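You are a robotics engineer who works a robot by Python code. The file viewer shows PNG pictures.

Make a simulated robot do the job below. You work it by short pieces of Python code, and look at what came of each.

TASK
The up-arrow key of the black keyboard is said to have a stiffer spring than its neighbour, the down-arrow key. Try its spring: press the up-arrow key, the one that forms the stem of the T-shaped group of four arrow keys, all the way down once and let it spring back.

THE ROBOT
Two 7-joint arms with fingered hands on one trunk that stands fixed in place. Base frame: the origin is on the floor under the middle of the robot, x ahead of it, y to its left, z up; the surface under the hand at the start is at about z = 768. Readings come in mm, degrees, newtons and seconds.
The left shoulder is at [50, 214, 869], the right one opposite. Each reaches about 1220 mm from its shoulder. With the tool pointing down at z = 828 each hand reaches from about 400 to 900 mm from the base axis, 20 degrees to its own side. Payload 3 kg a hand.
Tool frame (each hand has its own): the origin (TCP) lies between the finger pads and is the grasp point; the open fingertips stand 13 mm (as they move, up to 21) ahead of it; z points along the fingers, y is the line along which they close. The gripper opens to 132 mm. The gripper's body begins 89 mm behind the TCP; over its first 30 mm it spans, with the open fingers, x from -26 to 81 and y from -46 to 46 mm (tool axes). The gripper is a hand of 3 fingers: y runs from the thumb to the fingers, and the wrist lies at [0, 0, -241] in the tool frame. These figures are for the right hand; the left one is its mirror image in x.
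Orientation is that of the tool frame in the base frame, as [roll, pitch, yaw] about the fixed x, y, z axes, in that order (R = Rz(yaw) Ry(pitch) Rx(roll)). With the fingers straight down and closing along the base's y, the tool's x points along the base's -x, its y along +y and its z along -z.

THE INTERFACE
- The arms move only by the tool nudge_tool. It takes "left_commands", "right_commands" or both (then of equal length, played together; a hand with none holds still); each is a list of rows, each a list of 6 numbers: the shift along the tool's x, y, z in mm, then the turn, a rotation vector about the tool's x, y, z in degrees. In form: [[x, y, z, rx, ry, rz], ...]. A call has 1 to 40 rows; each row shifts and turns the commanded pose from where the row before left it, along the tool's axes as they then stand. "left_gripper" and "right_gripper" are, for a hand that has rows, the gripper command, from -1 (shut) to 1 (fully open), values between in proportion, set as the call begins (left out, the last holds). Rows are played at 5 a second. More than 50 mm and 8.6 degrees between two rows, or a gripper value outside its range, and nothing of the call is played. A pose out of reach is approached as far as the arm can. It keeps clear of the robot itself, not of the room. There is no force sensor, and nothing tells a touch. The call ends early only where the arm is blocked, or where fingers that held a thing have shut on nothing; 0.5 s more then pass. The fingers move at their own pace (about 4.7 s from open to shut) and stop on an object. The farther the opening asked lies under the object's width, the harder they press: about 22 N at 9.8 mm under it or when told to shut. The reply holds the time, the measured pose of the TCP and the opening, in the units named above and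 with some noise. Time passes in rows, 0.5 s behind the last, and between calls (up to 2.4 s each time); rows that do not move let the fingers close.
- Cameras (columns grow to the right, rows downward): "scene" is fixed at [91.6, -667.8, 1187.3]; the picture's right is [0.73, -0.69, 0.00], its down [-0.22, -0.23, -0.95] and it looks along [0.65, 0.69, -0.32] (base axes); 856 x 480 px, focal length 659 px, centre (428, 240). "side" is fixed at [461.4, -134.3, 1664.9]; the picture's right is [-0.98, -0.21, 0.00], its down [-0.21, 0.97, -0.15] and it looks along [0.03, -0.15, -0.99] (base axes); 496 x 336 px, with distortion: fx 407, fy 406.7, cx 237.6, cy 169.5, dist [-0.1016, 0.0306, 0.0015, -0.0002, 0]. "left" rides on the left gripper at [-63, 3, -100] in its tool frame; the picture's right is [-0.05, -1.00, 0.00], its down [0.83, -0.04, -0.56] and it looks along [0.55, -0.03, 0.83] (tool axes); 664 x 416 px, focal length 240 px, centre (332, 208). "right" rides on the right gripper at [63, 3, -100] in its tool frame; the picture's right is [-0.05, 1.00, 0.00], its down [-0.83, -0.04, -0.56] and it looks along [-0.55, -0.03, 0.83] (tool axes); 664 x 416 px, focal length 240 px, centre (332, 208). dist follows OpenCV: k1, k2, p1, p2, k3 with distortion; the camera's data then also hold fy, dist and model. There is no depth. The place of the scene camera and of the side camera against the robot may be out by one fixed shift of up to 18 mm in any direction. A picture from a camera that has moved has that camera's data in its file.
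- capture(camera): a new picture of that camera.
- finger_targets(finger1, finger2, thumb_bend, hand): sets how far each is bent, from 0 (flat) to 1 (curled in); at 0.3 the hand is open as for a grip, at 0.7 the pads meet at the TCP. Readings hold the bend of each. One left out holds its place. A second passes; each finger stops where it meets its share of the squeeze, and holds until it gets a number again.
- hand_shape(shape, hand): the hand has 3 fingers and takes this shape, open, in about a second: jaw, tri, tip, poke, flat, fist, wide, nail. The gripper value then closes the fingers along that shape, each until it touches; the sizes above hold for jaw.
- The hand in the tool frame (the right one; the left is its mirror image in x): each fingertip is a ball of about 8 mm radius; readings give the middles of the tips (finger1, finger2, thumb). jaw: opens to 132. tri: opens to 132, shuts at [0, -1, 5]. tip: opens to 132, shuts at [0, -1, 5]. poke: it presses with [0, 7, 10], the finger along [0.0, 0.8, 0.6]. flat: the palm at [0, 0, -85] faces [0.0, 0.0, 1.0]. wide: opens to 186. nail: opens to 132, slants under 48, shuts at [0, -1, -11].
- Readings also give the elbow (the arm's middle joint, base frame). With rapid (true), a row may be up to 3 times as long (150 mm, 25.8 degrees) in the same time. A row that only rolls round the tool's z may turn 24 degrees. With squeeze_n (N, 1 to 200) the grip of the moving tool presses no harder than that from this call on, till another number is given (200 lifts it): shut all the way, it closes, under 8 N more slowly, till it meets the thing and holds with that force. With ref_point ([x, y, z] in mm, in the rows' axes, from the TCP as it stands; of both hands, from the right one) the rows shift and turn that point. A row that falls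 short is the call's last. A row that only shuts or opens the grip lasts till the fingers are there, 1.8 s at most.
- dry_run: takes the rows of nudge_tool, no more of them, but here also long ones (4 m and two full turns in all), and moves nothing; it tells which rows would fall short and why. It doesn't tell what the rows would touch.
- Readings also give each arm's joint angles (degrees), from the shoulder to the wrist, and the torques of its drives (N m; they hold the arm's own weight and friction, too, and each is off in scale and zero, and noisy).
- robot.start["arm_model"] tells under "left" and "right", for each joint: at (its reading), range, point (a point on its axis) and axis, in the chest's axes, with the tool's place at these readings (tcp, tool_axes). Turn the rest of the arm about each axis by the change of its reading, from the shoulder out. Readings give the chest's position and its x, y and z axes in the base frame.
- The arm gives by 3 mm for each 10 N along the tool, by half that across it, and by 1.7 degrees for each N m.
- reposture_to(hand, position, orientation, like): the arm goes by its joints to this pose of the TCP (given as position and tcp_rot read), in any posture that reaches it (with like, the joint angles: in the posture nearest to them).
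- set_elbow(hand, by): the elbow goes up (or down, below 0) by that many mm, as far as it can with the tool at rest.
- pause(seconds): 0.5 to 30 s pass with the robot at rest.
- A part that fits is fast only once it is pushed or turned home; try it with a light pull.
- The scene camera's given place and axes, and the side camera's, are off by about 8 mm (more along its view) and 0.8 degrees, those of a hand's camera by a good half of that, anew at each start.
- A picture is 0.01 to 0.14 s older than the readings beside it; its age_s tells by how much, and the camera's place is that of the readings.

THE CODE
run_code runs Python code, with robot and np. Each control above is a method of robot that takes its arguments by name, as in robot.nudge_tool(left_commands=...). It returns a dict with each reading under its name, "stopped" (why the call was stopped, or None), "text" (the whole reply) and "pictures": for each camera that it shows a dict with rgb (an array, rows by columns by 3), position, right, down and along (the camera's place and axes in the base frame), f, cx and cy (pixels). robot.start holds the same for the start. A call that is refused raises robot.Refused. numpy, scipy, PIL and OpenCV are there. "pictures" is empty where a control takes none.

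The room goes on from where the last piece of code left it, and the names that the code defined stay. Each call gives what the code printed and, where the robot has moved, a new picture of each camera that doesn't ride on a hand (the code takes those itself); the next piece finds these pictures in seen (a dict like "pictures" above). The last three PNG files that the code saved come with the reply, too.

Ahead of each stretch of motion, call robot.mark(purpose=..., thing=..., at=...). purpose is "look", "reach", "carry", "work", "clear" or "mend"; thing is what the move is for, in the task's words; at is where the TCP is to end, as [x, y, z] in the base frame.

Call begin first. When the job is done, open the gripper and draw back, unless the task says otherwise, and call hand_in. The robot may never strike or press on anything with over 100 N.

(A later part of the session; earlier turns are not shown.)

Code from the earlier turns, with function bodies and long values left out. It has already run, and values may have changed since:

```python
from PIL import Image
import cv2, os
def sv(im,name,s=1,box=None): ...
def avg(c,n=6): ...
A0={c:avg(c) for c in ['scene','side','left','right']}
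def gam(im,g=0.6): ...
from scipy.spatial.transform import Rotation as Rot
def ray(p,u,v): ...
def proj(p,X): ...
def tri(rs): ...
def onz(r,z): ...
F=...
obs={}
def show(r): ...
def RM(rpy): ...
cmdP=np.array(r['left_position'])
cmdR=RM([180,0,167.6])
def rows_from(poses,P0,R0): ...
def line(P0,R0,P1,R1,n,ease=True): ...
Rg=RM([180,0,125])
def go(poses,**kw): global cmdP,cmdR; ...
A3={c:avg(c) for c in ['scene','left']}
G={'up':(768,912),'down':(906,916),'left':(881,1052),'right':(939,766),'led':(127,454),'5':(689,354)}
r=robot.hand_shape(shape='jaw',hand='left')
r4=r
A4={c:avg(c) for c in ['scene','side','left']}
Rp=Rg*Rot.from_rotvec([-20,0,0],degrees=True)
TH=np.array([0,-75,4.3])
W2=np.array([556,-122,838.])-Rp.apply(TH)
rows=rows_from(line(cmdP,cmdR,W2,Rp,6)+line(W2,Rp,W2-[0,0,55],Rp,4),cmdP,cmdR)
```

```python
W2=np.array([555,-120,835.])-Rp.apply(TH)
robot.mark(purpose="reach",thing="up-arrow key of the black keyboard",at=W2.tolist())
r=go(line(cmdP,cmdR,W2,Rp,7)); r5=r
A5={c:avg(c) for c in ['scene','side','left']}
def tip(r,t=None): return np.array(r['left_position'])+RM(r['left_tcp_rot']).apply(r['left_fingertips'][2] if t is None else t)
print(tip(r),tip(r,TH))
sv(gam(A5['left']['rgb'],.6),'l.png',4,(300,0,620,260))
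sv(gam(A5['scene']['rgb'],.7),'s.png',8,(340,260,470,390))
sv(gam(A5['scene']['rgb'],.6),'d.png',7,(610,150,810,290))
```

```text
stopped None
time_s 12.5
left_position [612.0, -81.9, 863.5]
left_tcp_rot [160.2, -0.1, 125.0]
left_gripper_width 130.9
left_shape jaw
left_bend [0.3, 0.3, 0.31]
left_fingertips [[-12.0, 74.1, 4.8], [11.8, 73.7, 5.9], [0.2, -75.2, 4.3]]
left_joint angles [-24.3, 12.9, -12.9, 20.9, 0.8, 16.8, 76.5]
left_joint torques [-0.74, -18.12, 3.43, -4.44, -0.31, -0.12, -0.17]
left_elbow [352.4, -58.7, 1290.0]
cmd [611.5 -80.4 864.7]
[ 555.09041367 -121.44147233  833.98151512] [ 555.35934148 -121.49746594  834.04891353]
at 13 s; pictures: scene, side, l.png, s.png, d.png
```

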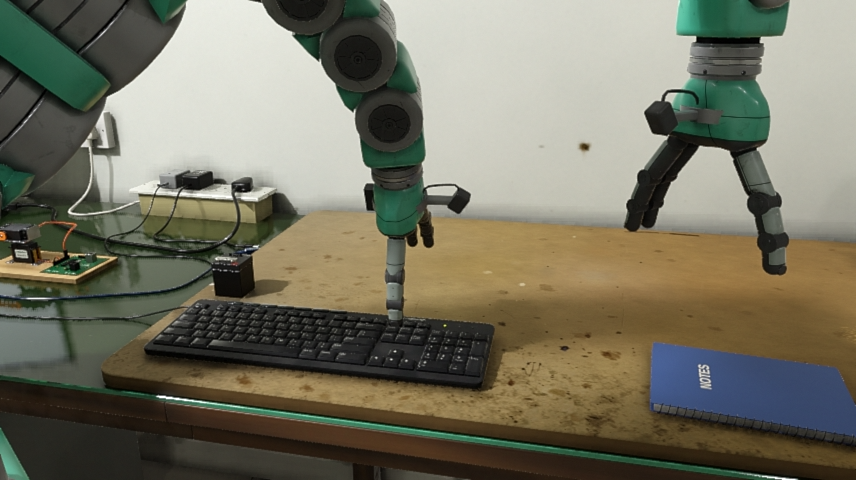

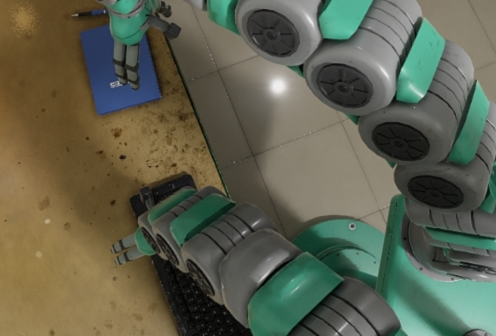

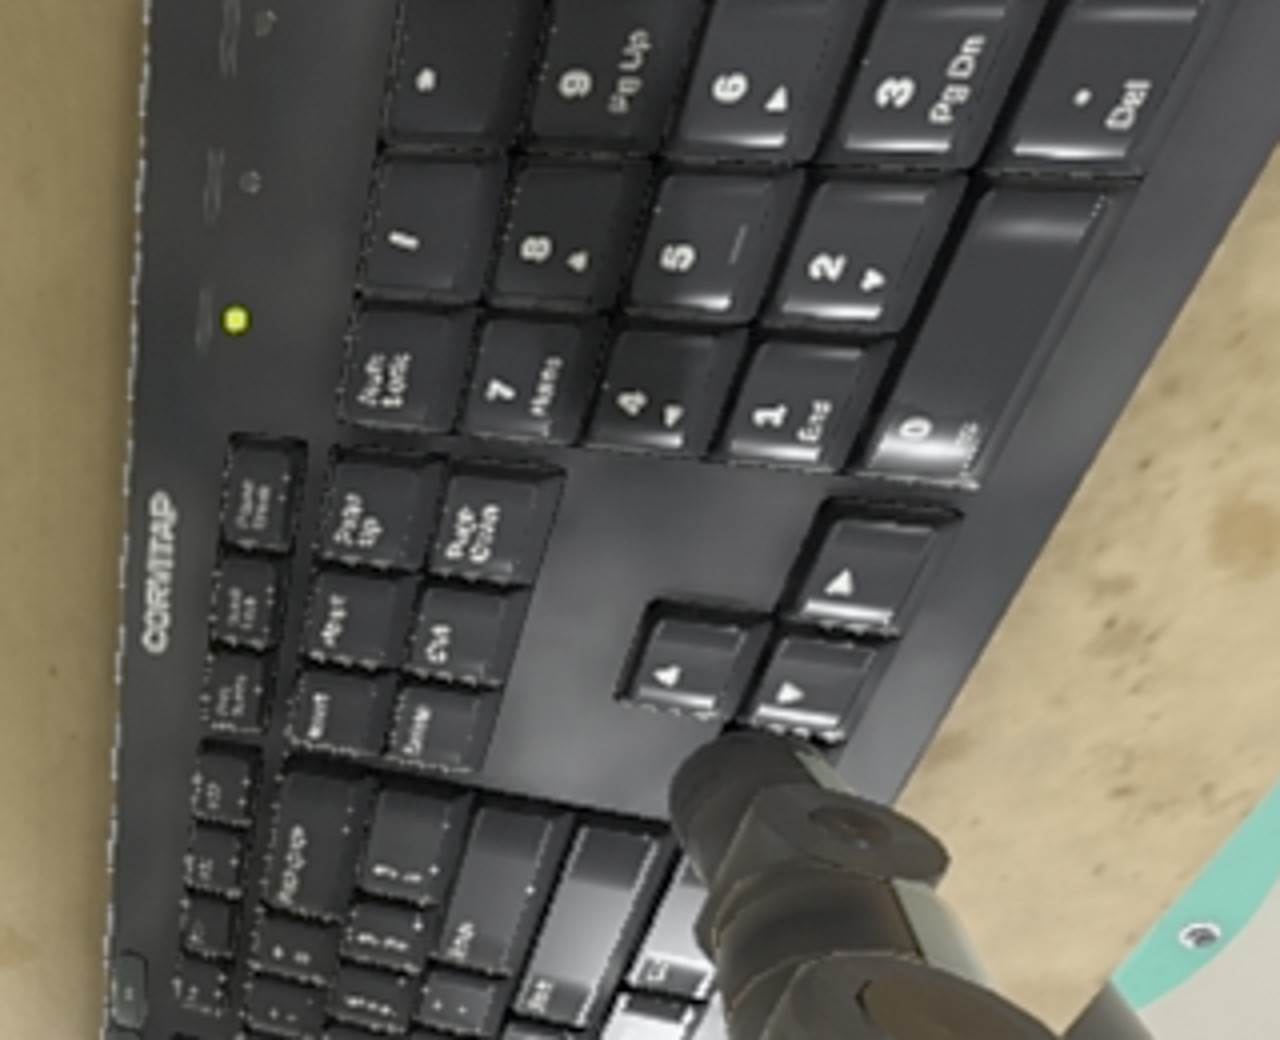

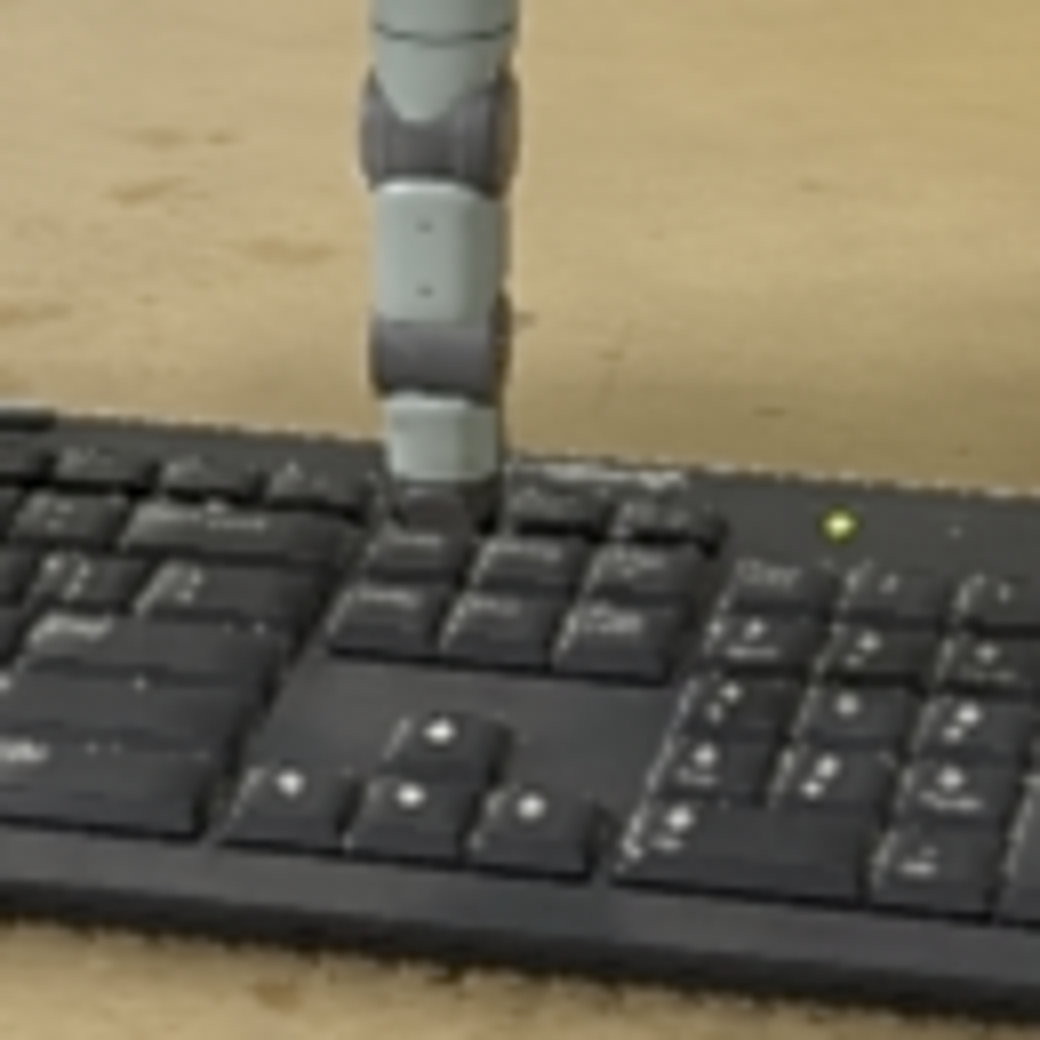

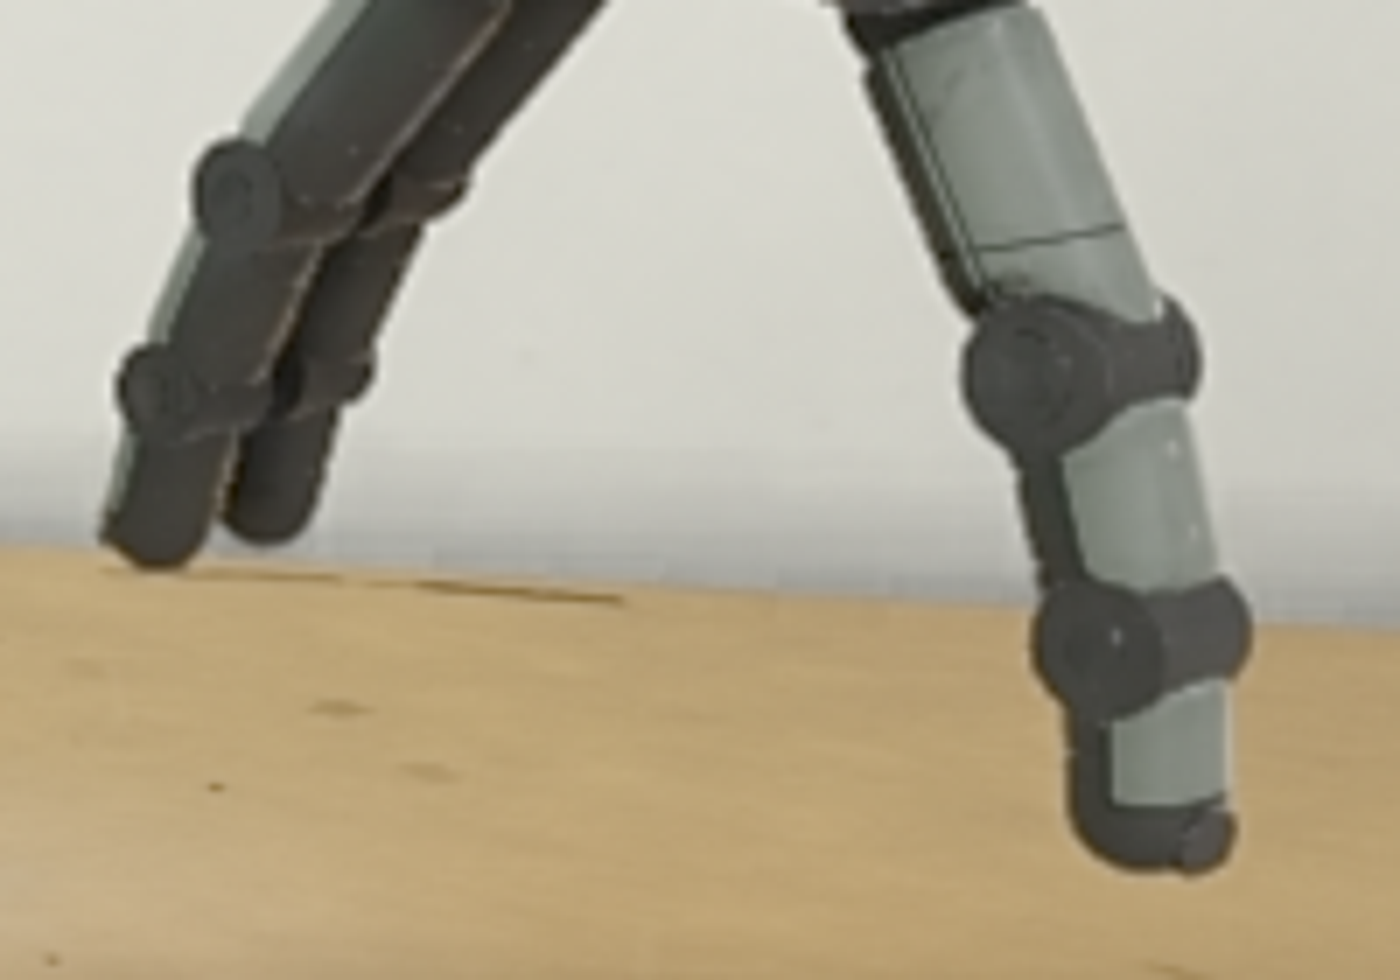

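```python
from scipy.optimize import least_squares
def Z(d,s,o): return {k:(o[0]+v[0]/s,o[1]+v[1]/s) for k,v in d.items()}
V={}
V['L5']=('left',A5['left'],Z({'up':(668,676),'down':(790,692),'right':(841,583),'led':(235,320),'5':(677,258),'*':(426,79),'/':(403,241),'9':(574,84),'6':(730,88),'3':(895,93),'.':(1082,97),'8':(536,248),'2':(826,267),'7':(498,391),'4':(631,403),'1':(769,415),'0':(915,429),'n6':(777,100),'n8':(578,262),'n2':(872,280),'n4':(673,414)},4,(300,0)))
V['L3']=('left',A3['left'],Z({**G,'*':(344,114),'/':(348,334),'9':(534,126),'6':(712,139),'3':(888,150),'.':(1074,164),'8':(519,344),'2':(854,365),'7':(505,539),'4':(667,548),'1':(826,556),'0':(980,563),'n6':(767,159),'n8':(572,360),'n2':(905,381),'n4':(717,559)},7,(270,0)))
V['L0']=('left',A0['left'],Z({**{k:F[k][0] for k in F},'*':(700,328),'/':(597,419),'9':(739,418),'6':(773,500),'3':(810,579),'8':(637,501),'2':(713,654),'7':(542,578),'4':(583,657),'1':(620,726),'0':(657,797),'n8':(647,533),'n4':(590,682),'n2':(718,681),'n6':(780,531)},7,(410,0)))
V['S']=('scene',A5['scene'],Z({'up':(439,731),'down':(409,795),'left':(289,782),'right':(530,806),'led':(839,524),'5':(847,704),'7':(754,630),'4':(729,693),'1':(705,756),'0':(680,819),'9':(987,652),'6':(967,715),'3':(950,778),'2':(826,767),'8':(867,642)},8,(340,260)))
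V['S'][2]['+']=obs['+']['scene']
V['D']=('side',A0['side'],{k:obs[k]['side'] for k in F})
def W(r,t,h='left'): return np.array(r[h+'_position'])+RM(r[h+'_tcp_rot']).apply(t)
s0=robot.start
K=[('scene',A5['scene'],W(r4,[0,-76,4.2]),(350+278/8,190+655/8),.8),
('scene',A5['scene'],W(r4,[-12,73,4.8]),(350+575/8,190+352/8),.8),
('scene',A5['scene'],W(r4,[12,73,4.8]),(350+440/8,190+348/8),.8),
('scene',A5['scene'],W(r5,TH),(340+444/8,260+478/8),.8),
('scene',A5['scene'],W(s0,TH,'right'),(610+1146/7,150+795/7),1.2),
('scene',A5['scene'],W(s0,[12,74,5],'right'),(610+160/7,150+520/7),1.2),
('scene',A5['scene'],W(s0,[-12,74,5],'right'),(610+268/7,150+497/7),1.2),
('left',A5['left'],W(r5,TH),(487,199),1.2),
('left',A4['left'],W(r4,[-12,73,4.8]),(381/2,331/2),1.5),
('left',A4['left'],W(r4,[12,73,4.8]),(408/2,409/2),1.5)]
def adj(p,e):
    B=np.array([p['right'],p['down'],p['along']]).T
    q=dict(p); q['position']=p['position']+B@e[:3]
    B2=B@Rot.from_rotvec(e[3:],degrees=True).as_matrix()
    q['right'],q['down'],q['along']=B2.T; return q
def BA():
    names=sorted({k for v in V.values() for k in v[2]})
    X0=np.array([tri([ray(v[1],*v[2][k]) for v in V.values() if k in v[2]])[0] for k in names])
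    cams=['left','scene','side']; LV=[k for k in V if V[k][0]=='left']
    def un(x): return {c:x[6*i:6*i+6] for i,c in enumerate(cams)},{k:x[18+6*i:24+6*i] for i,k in enumerate(LV)},dict(zip(names,x[18+6*len(LV):].reshape(-1,3)))
    def f(x,pr=False):
        E,EV,X=un(x); res=[]
        for n,(c,p,o) in V.items():
            q=adj(p,E[c]+EV.get(n,0)); d=np.array([proj(q,X[k])-o[k] for k in o]); res+=list(d.ravel()/.3)
            if pr: print(n,'rms',d.std().round(2))
        for c,p,Xk,uv,s in K:
            d=proj(adj(p,E[c]),Xk)-uv; res+=list(d/s)
            if pr: print(c,d.round(1))
        res+=list(E['left']/[3,3,4,.4,.4,.4])+list(E['scene']/[9,9,12,.7,.7,.7])+list(E['side']/[9,9,12,.7,.7,.7])
        for k in LV: res+=list(EV[k]/[.5,.5,.5,.12,.12,.12])
        return np.array(res)
    s=least_squares(f,np.r_[np.zeros(18+6*len(LV)),X0.ravel()]); f(s.x,True)
    E,EV,X=un(s.x); sd=un(np.sqrt(np.diag(np.linalg.inv(s.jac.T@s.jac))))[2]
    for c in E: print(c,E[c].round(2))
    for c in EV: print(c,EV[c].round(2))
    for k in ['up','down','left','right','5','9','0','led']: print(k,X[k].round(1),sd[k].round(1))
    return E,EV,X
E,EV,X=BA()
q5=adj(A5['left'],E['left']+EV['L5'])
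cs=[onz(ray(q5,300+u/4,v/4),X['up'][2]) for u,v in [(660,617),(748,627),(716,708),(634,697)]]
print(np.round(cs,1),np.mean(cs,0))
sv(gam(A5['left']['rgb'],.55),'l.png',12,(440,130,540,225))
```

```text
L5 rms 0.1
L3 rms 0.11
L0 rms 0.12
S rms 0.1
D rms 0.06
scene [0.6 0.8]
scene [ 0.5 -0. ]
scene [-0.1 -0.5]
scene [ 0.3 -1.3]
scene [0.3 0.7]
scene [-0.7 -0.6]
scene [-0.1 -0.7]
left [-0.8  0.6]
left [ 1.1 -1.8]
left [0.3 1.7]
left [-5.07  2.62 -1.23  0.19 -0.07  0.31]
scene [ 0.81 14.01 -6.95  0.12 -0.02  0.05]
side [ 0.93  0.74  3.63 -0.05  0.13 -0.06]
L5 [-0.52  0.08  0.04 -0.04 -0.06 -0.02]
L3 [ 0.16  0.04 -0.53  0.04  0.04  0.04]
L0 [ 0.17 -0.2   0.19  0.05  0.02 -0.02]
up [ 557.1 -116.5  787. ] [0.6 0.6 0.7]
down [ 541.8 -127.5  785.8] [0.6 0.6 0.7]
left [ 530.8 -112.   786. ] [0.6 0.6 0.7]
right [ 552.6 -142.9  785.9] [0.6 0.6 0.7]
5 [ 607.5 -155.4  788.2] [0.6 0.6 0.7]
9 [ 634.  -160.   789.6] [0.6 0.6 0.7]
0 [ 565.7 -161.6  786.5] [0.6 0.6 0.7]
led [ 651.9 -108.9  787.9] [0.6 0.6 0.7]
[[ 566.4 -122.   787. ]
 [ 556.  -130.   787. ]
 [ 547.4 -118.2  787. ]
 [ 557.6 -110.3  787. ]] [ 556.86922019 -120.12818763  787.02466218]
at 13 s; pictures: l.png
```

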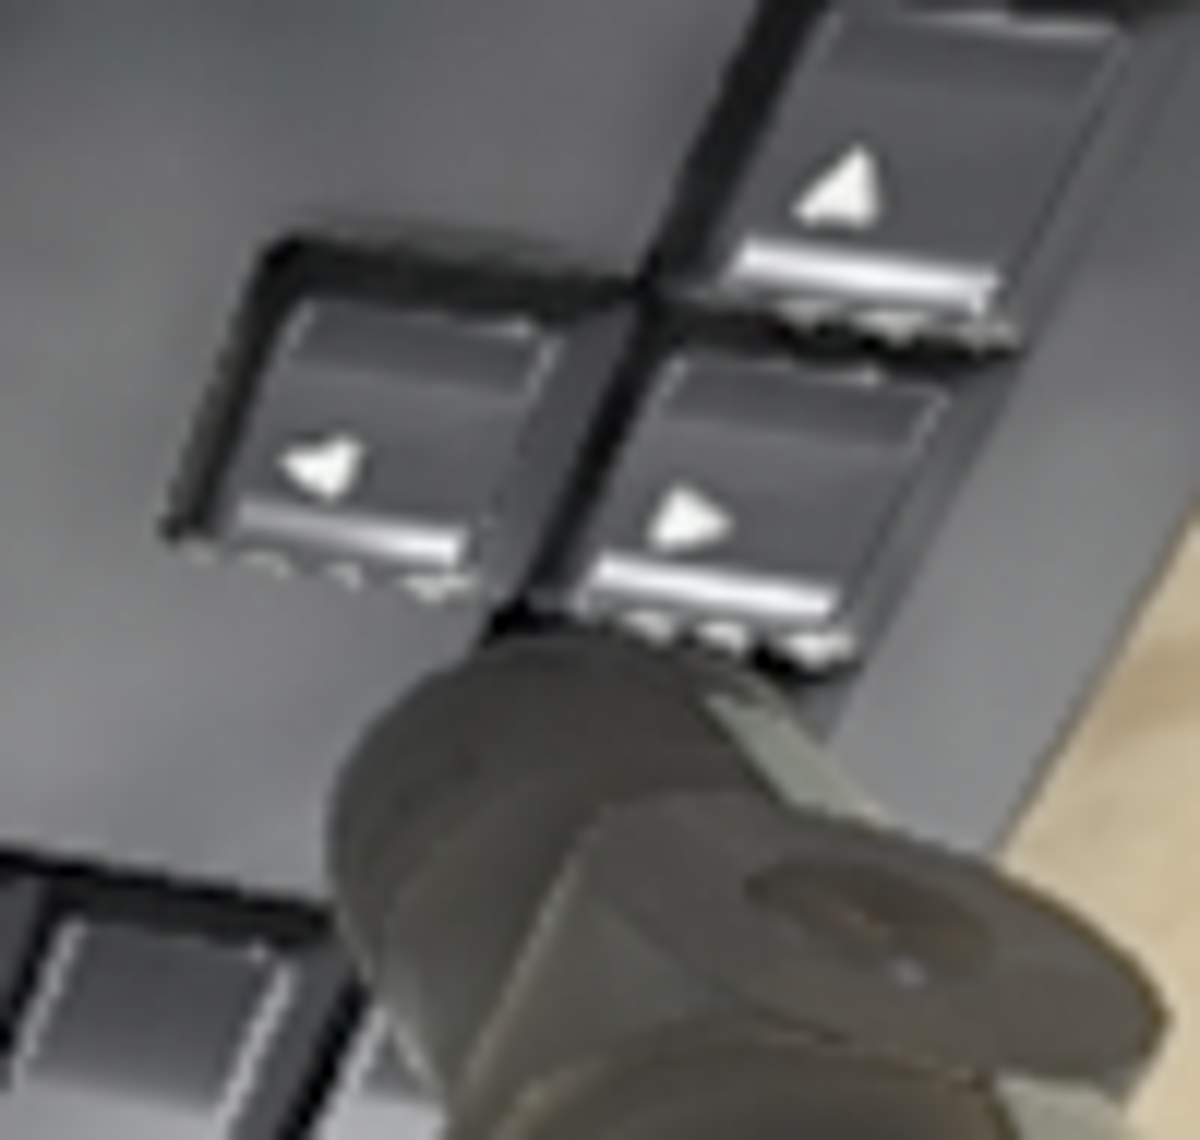

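```python
aim=np.array([557.6,-119.0,799.5])
W3=cmdP+aim-tip(r5,TH)
robot.mark(purpose="reach",thing="up-arrow key of the black keyboard",at=W3.tolist())
r=go(line(cmdP,cmdR,W3,Rp,6)); r6=r
A6={c:avg(c) for c in ['scene','left']}
print(tip(r),tip(r,TH))
def view(A,r):
    for c,box,s,fn in [('left',(420,130,560,260),8,'l.png'),('scene',(360,315,440,380),14,'s.png')]:
        q=adj(A[c],E[c])
        I=np.array(Image.fromarray(gam(A[c]['rgb'],.55).astype(np.uint8)).crop(box).resize(((box[2]-box[0])*s,(box[3]-box[1])*s),Image.BICUBIC))
        for Xk,col in [(tip(r,TH),(255,0,0)),(tip(r,TH)-[0,0,8.5],(255,160,0)),([556.6,-119.8,787],(0,255,0))]+[(X[k],(0,128,255)) for k in ['up','down','right','left']]:
            u=(proj(q,Xk)-box[:2])*s; cv2.circle(I,(int(u[0]),int(u[1])),3,col,-1)
        Image.fromarray(I).save(fn)
view(A6,r6)
sv(gam(A6['left']['rgb'],.6),'d.png',4,(300,0,620,260))
```

```text
stopped None
time_s 14.2
left_position [615.5, -78.5, 829.8]
left_tcp_rot [160.2, 0.1, 124.9]
left_gripper_width 130.9
left_shape jaw
left_bend [0.3, 0.3, 0.31]
left_fingertips [[-12.0, 74.1, 4.8], [11.8, 73.7, 5.9], [0.2, -75.2, 4.3]]
left_joint angles [-23.8, 13.7, -13.6, 21.3, 1.0, 15.3, 77.5]
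left_joint torques [-0.56, -17.42, 2.47, -3.45, -0.28, 0.44, -0.04]
left_elbow [365.5, -62.8, 1266.5]
cmd [613.8 -77.9 830.1]
[ 558.58044156 -118.02659486  800.28081699] [ 558.84913593 -118.0828638   800.34891353]
at 14 s; pictures: scene, side, l.png, s.png, d.png
```

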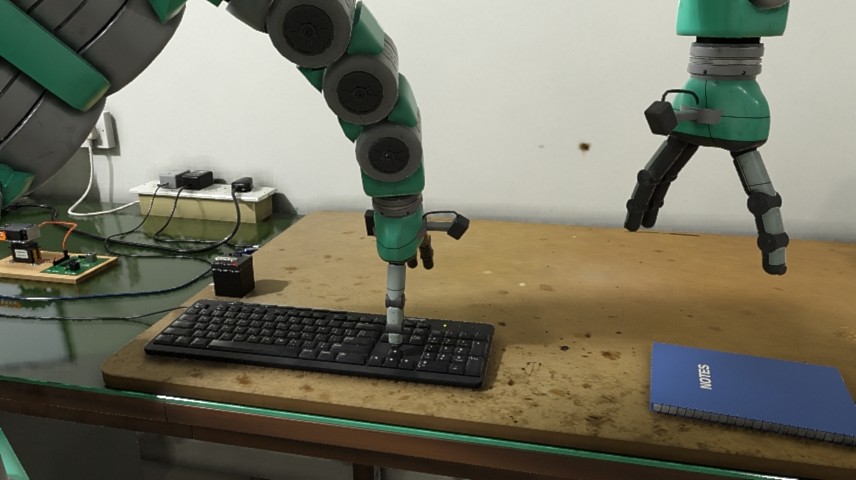

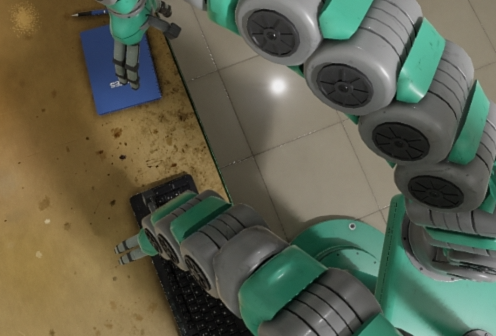

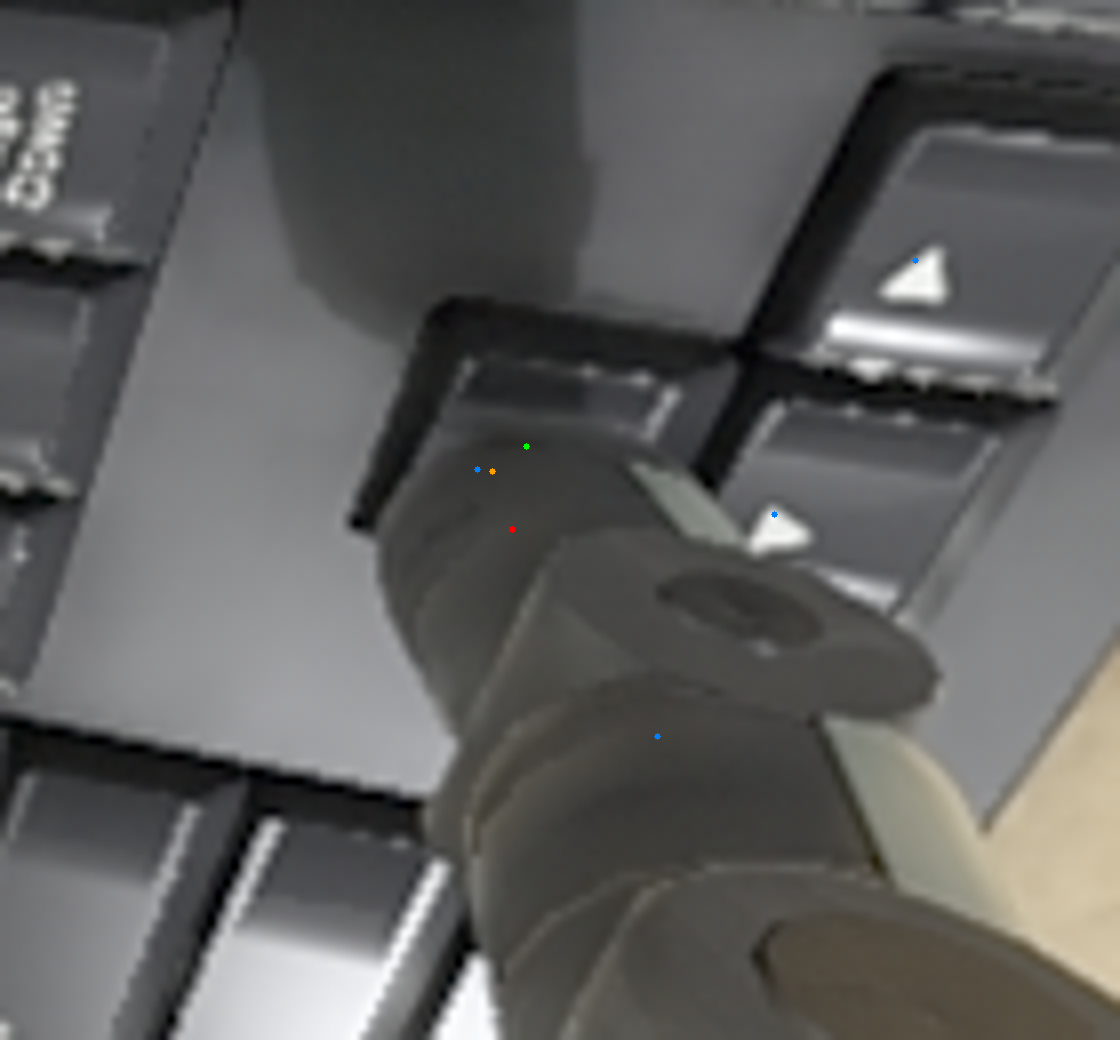

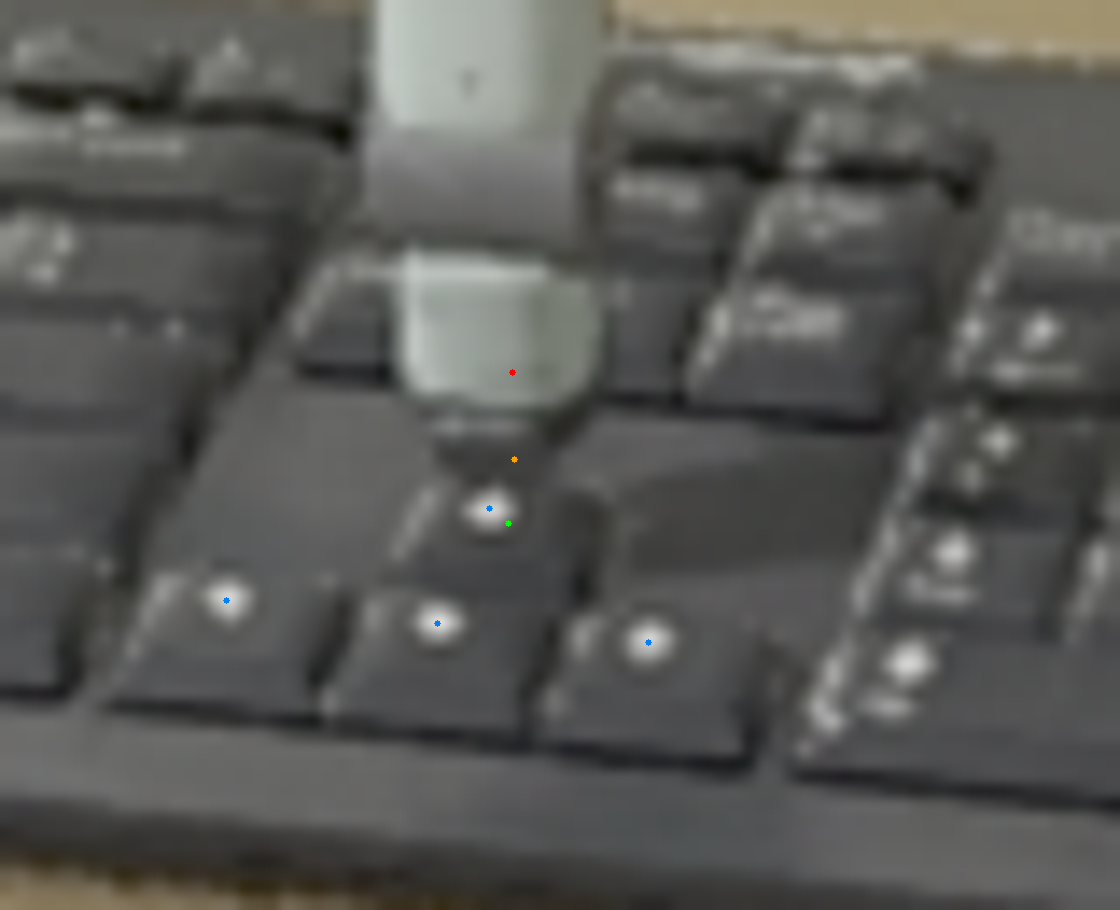

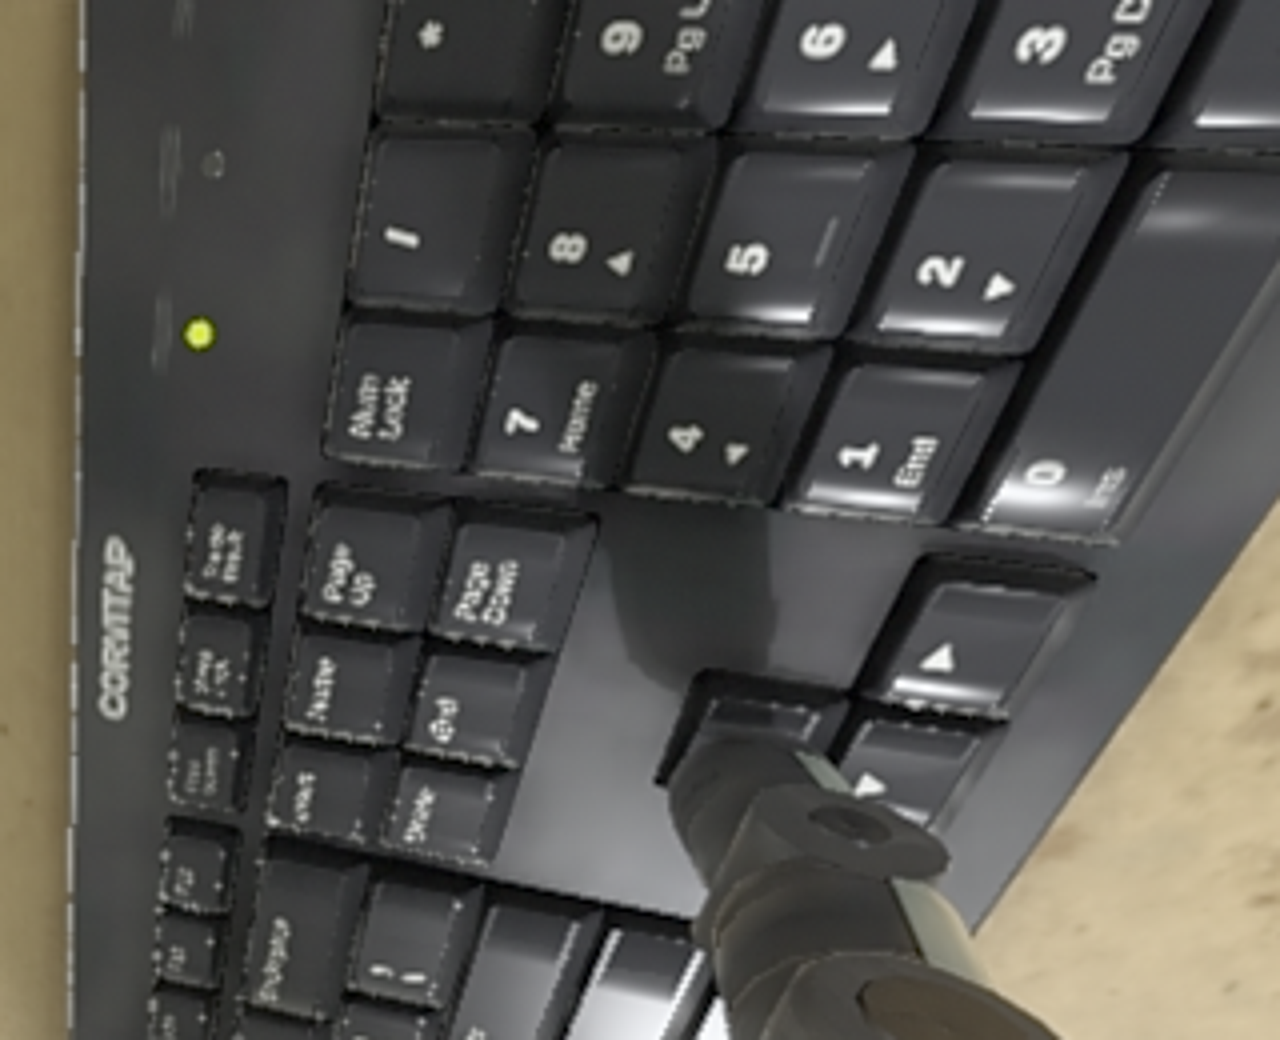

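```python
V['L6']=('left',A6['left'],Z({'right':(939,659),'led':(199,333),'5':(746,258),'*':(431,35),'/':(401,237),'9':(621,38),'6':(822,41),'3':(1040,46),'8':(568,247),'2':(940,271),'7':(520,421),'4':(685,438),'1':(858,455),'0':(1043,473),'n6':(883,56),'n8':(620,264),'n2':(998,287),'n4':(736,453)},4,(300,0)))
E,EV,X=BA()
q6=adj(A6['left'],E['left']+EV['L6']); q6n=adj(A6['left'],E['left'])
def Bm(q): return np.array([q['right'],q['down'],q['along']]).T
tc=Bm(q6n).T@(tip(r6,TH)-q6n['position'])
print('tip true',q6['position']+Bm(q6)@tc)
q5=adj(A5['left'],E['left']+EV['L5'])
cs=np.array([onz(ray(q5,440+u/12,130+v/12),X['up'][2]+.3) for u,v in [(310,300),(558,335),(458,570),(225,535)]]); print(cs.round(1),cs.mean(0))
```

```text
L5 rms 0.11
L3 rms 0.12
L0 rms 0.12
S rms 0.11
D rms 0.06
L6 rms 0.1
scene [0.6 0.9]
scene [ 0.6 -0.2]
scene [-0.  -0.6]
scene [ 0.5 -1.4]
scene [0.3 0.7]
scene [-0.7 -0.7]
scene [-0.1 -0.9]
left [-0.9  0.9]
left [ 1.4 -1.7]
left [0.6 1.6]
left [-5.33  2.26 -1.39  0.05 -0.    0.26]
scene [ 1.34 12.66 -7.03  0.02 -0.07  0.12]
side [ 1.06  0.79  3.47 -0.05  0.13 -0.11]
L5 [-0.32  0.23  0.23 -0.07 -0.06  0.04]
L3 [ 0.28  0.08 -0.46  0.02  0.06  0.07]
L0 [ 0.14 -0.21  0.22  0.04 -0.   -0.02]
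L6 [-0.41 -0.28 -0.39  0.05 -0.01 -0.1 ]
up [ 556.8 -116.5  787. ] [0.5 0.5 0.6]
down [ 541.5 -127.4  785.8] [0.5 0.5 0.6]
left [ 530.5 -112.   786.1] [0.6 0.6 0.7]
right [ 552.3 -142.8  786. ] [0.5 0.5 0.6]
5 [ 607.3 -155.3  788. ] [0.5 0.5 0.6]
9 [ 633.8 -159.8  789.4] [0.5 0.5 0.7]
0 [ 565.5 -161.6  786.4] [0.6 0.5 0.6]
led [ 651.6 -108.7  787.6] [0.5 0.6 0.7]
tip true [ 559.58348889 -118.32660851  800.55003589]
[[ 565.5 -122.   787.3]
 [ 555.4 -129.3  787.3]
 [ 547.2 -117.6  787.3]
 [ 557.1 -110.3  787.3]] [ 556.2838391  -119.79164863  787.32999785]
at 14 s; pictures: none, as the robot has not moved
```

```python
P0=cmdP.copy()
steps=[(-.9,-.4,-1.2),(-1.8,-.8,-3),(-1.8,-.8,-5),(-1.8,-.8,-7),(-1.8,-.8,-8.5),(-1.8,-.8,-9.5)]
robot.mark(purpose="work",thing="up-arrow key of the black keyboard",at=(P0+steps[-1]).tolist())
r=go([(P0+s,Rp) for s in steps]); r7=r
A7={c:avg(c) for c in ['scene','left']}
print(tip(r),tip(r,TH))
view(A7,r7)
sv(gam(A7['left']['rgb'],.6),'d.png',4,(300,0,620,260))
```

```text
stopped None
time_s 15.7
left_position [612.6, -79.9, 821.3]
left_tcp_rot [160.4, 0.0, 124.9]
left_gripper_width 131.7
left_shape jaw
left_bend [0.3, 0.3, 0.3]
left_fingertips [[-12.0, 74.1, 4.8], [11.8, 73.7, 5.9], [0.2, -75.2, 4.3]]
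left_joint angles [-23.8, 14.0, -13.7, 21.4, 1.2, 15.0, 77.7]
left_joint torques [-1.53, -10.3, 1.16, 3.31, -0.02, 0.81, -0.04]
left_elbow [367.9, -61.1, 1261.2]
cmd [612.  -78.7 820.6]
[ 555.56680206 -119.4430527   792.02319491] [ 555.83575728 -119.49928422  792.09028522]
at 16 s; pictures: scene, side, l.png, s.png, d.png
```

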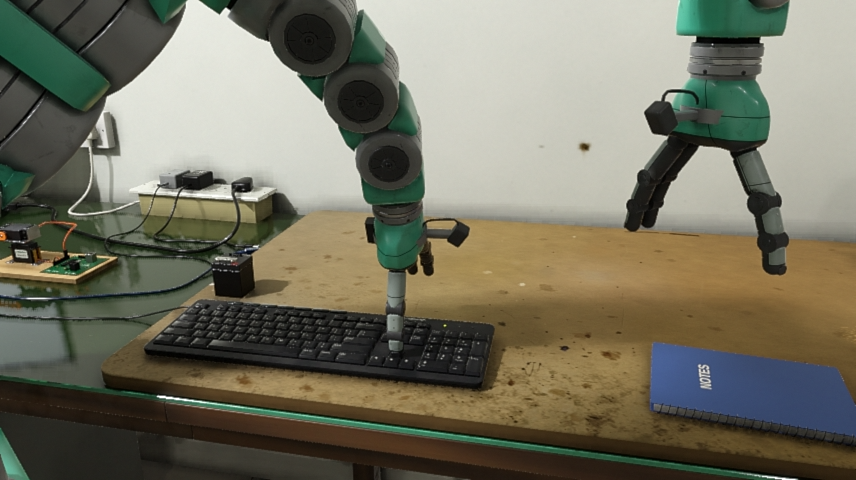

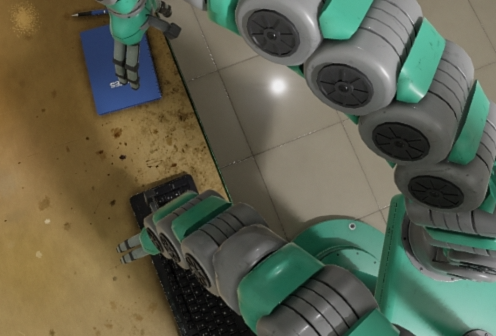

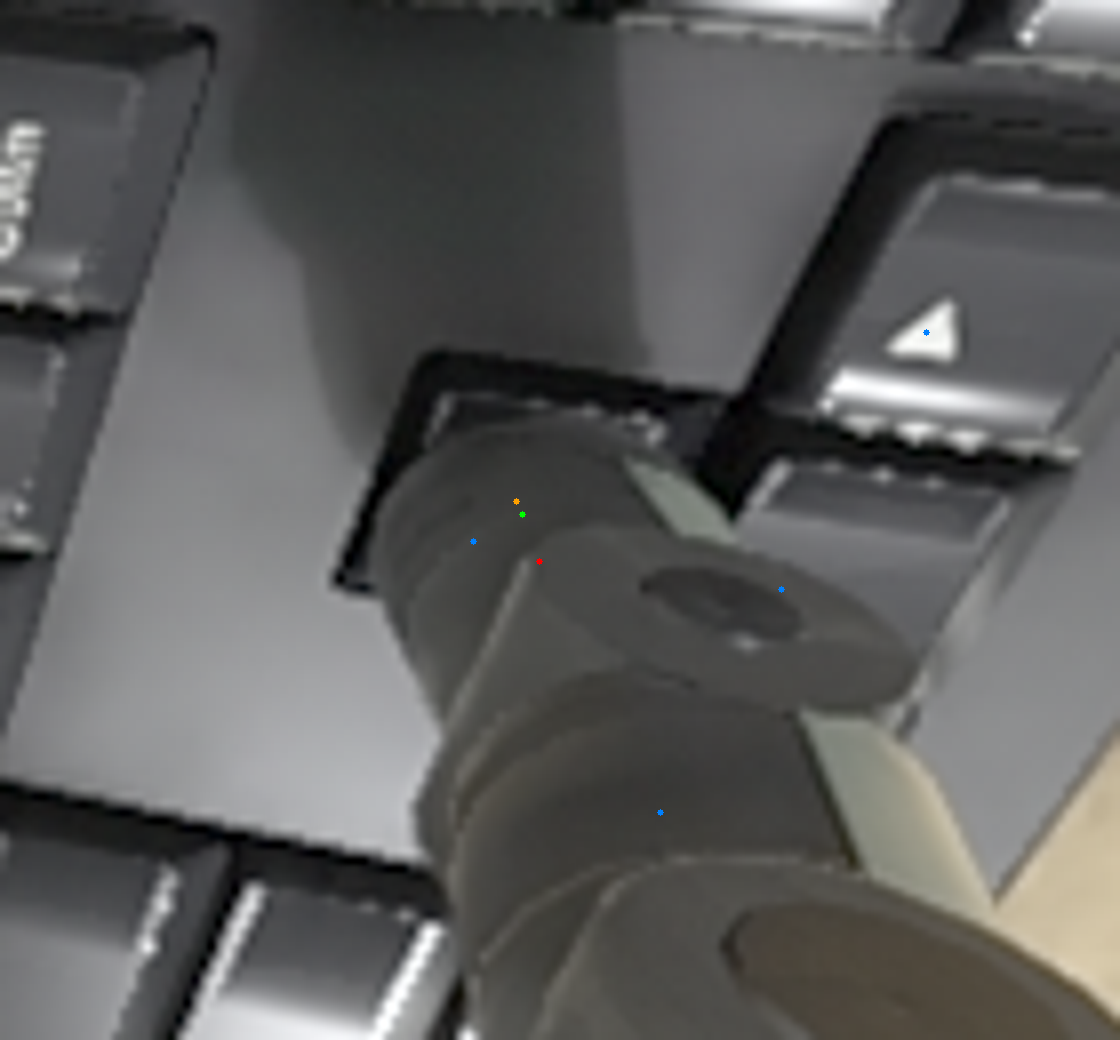

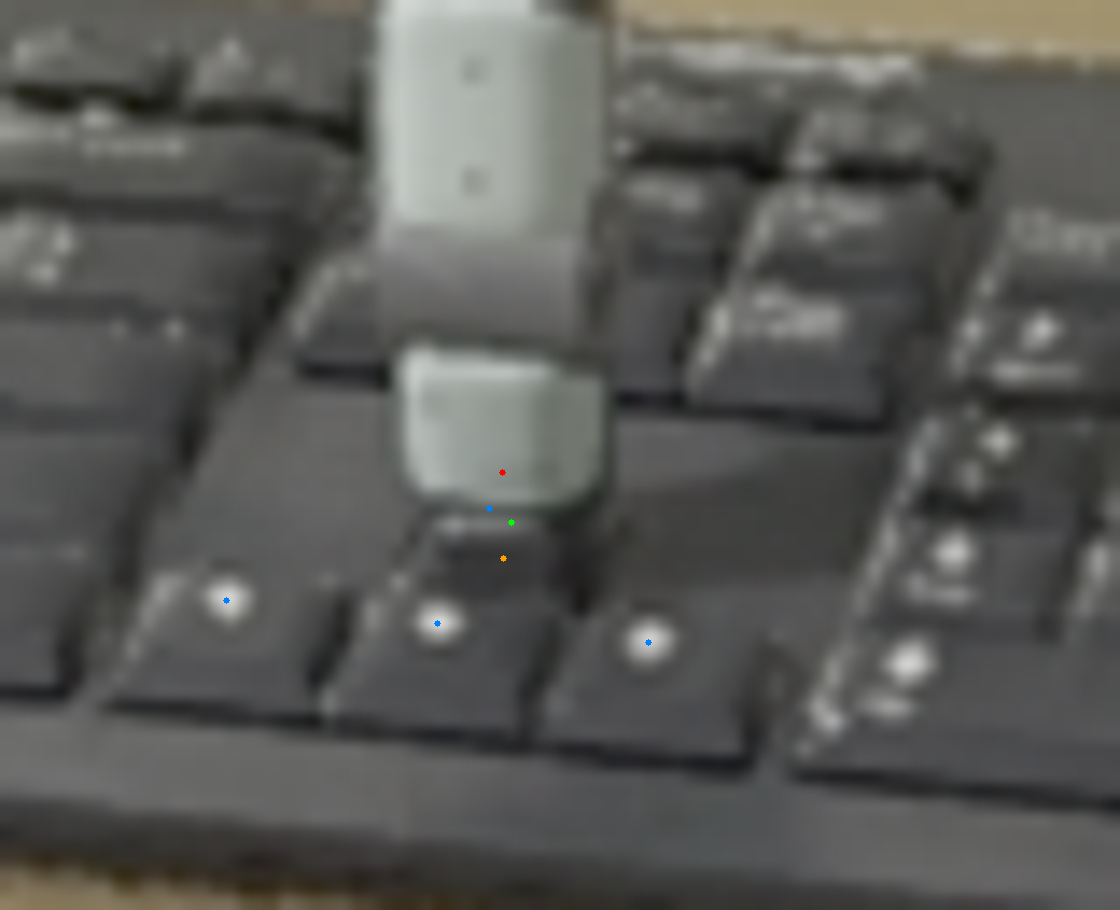

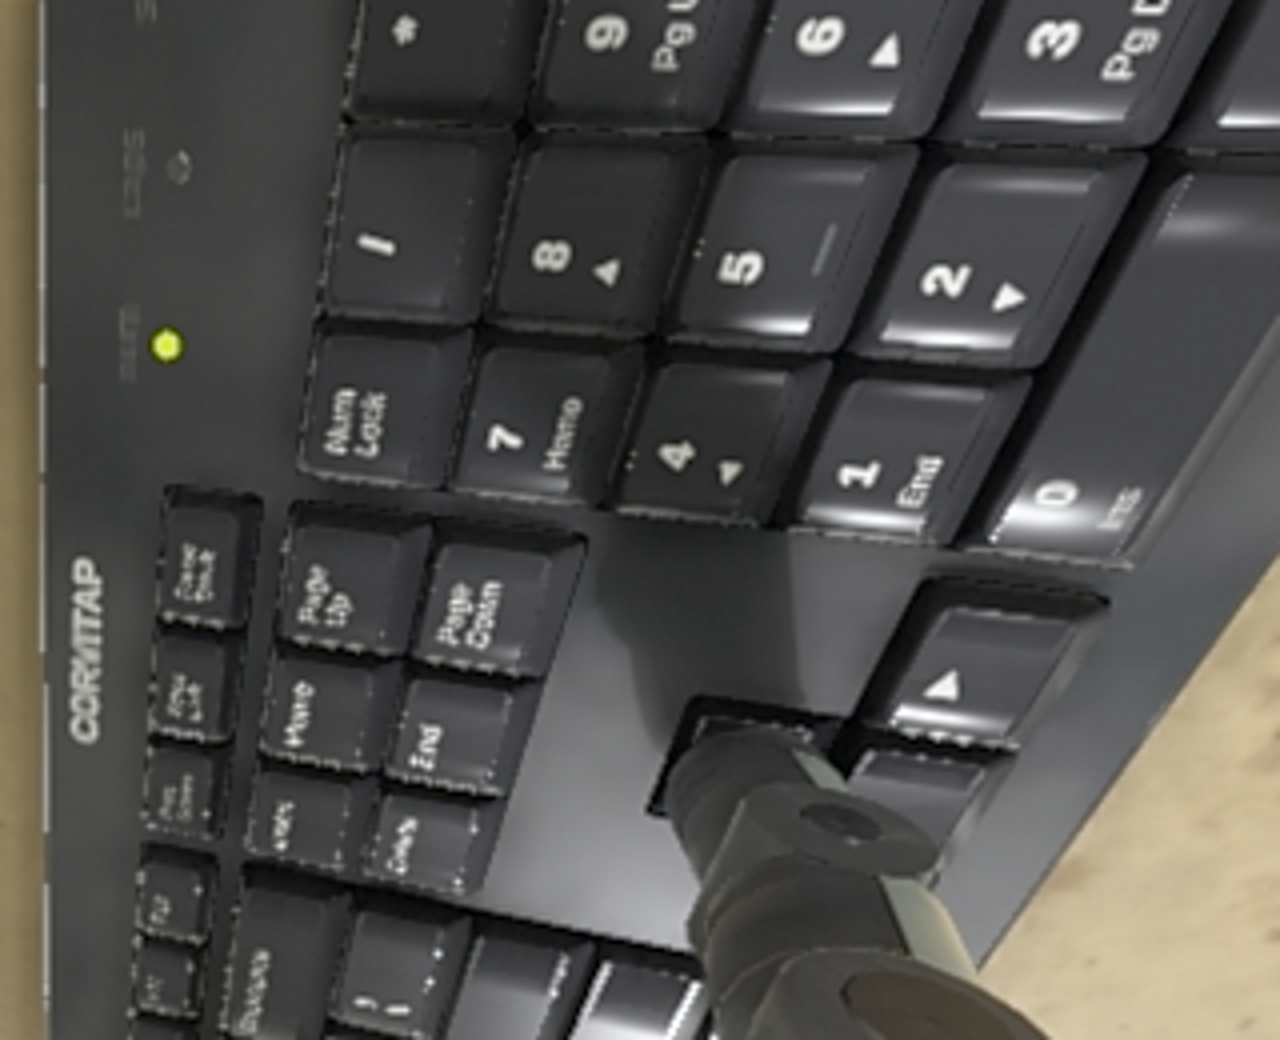

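```python
def pnp(p,o):
    f=lambda e: np.r_[np.array([proj(adj(p,E['left']+e),X[k])-o[k] for k in o]).ravel()/.2,e/[1,1,1,.3,.3,.3]]
    s=least_squares(f,np.zeros(6)); print('pnp',s.x.round(2),(s.fun[:-6].std()*.2).round(2)); return adj(p,E['left']+s.x)
o7=Z({'right':(943,687),'led':(167,346),'5':(741,268),'*':(404,31),'/':(376,244),'9':(606,33),'6':(820,36),'3':(1054,40),'8':(551,255),'2':(946,281),'7':(505,438),'4':(677,456),'1':(858,474),'0':(1055,494),'n6':(886,52),'n8':(607,273),'n2':(1009,298),'n4':(729,472)},4,(300,0))
q7=pnp(A7['left'],o7)
def depth(q,uv,C):
    zs=np.linspace(-3,8,221); d=[np.linalg.norm(proj(q,C-[0,0,z])-uv) for z in zs]; i=np.argmin(d); return zs[i].round(2),round(d[i],2)
z8=lambda u,v:(420+u/8,130+v/8)
for n,a,b,z in [('upA',(469,360),(447,394),787.6),('upB',(678,386),(664,423),787.2),('dnA',(783,402),(786,461),786.5),('dnB',(1002,435),(1012,497),786)]:
    C=onz(ray(q6,*z8(*a)),z); print(n,C.round(1),depth(q7,z8(*b),C))
```

```text
pnp [ 1.1  -0.47  0.49 -0.24 -0.2  -0.14] 0.18
upA [ 565.4 -121.5  787.6] (np.float64(3.6), np.float64(0.3))
upB [ 555.3 -129.3  787.2] (np.float64(3.2), np.float64(0.05))
dnA [ 550.  -132.9  786.5] (np.float64(0.0), np.float64(0.04))
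dnB [ 539.7 -140.2  786. ] (np.float64(0.25), np.float64(0.39))
at 16 s; pictures: none, as the robot has not moved
```

```python
P1=cmdP.copy()
robot.mark(purpose="work",thing="up-arrow key of the black keyboard",at=(P1+[0,0,-1.5]).tolist())
r=go([(P1+[0,0,-.75],Rp),(P1+[0,0,-1.5],Rp)]); r8=r
A8={c:avg(c) for c in ['scene','left']}
print(tip(r),tip(r,TH))
view(A8,r8)
sv(gam(A8['left']['rgb'],.6),'d.png',4,(300,0,620,260))
```

```text
stopped None
time_s 16.4
left_position [613.8, -79.9, 819.9]
left_tcp_rot [160.8, 0.0, 124.8]
left_gripper_width 131.1
left_shape jaw
left_bend [0.3, 0.3, 0.3]
left_fingertips [[-12.0, 74.1, 4.8], [11.8, 73.7, 5.9], [0.2, -75.2, 4.3]]
left_joint angles [-23.8, 14.0, -13.5, 21.4, 1.2, 15.0, 77.4]
left_joint torques [-1.4, -7.64, 1.9, 3.58, 0.02, 0.49, -0.09]
left_elbow [368.9, -63.6, 1262.5]
cmd [612.  -78.7 819.1]
[ 556.53142821 -119.45913318  791.10840977] [ 556.80066571 -119.51556934  791.1741831 ]
at 16 s; pictures: scene, side, l.png, s.png, d.png
```

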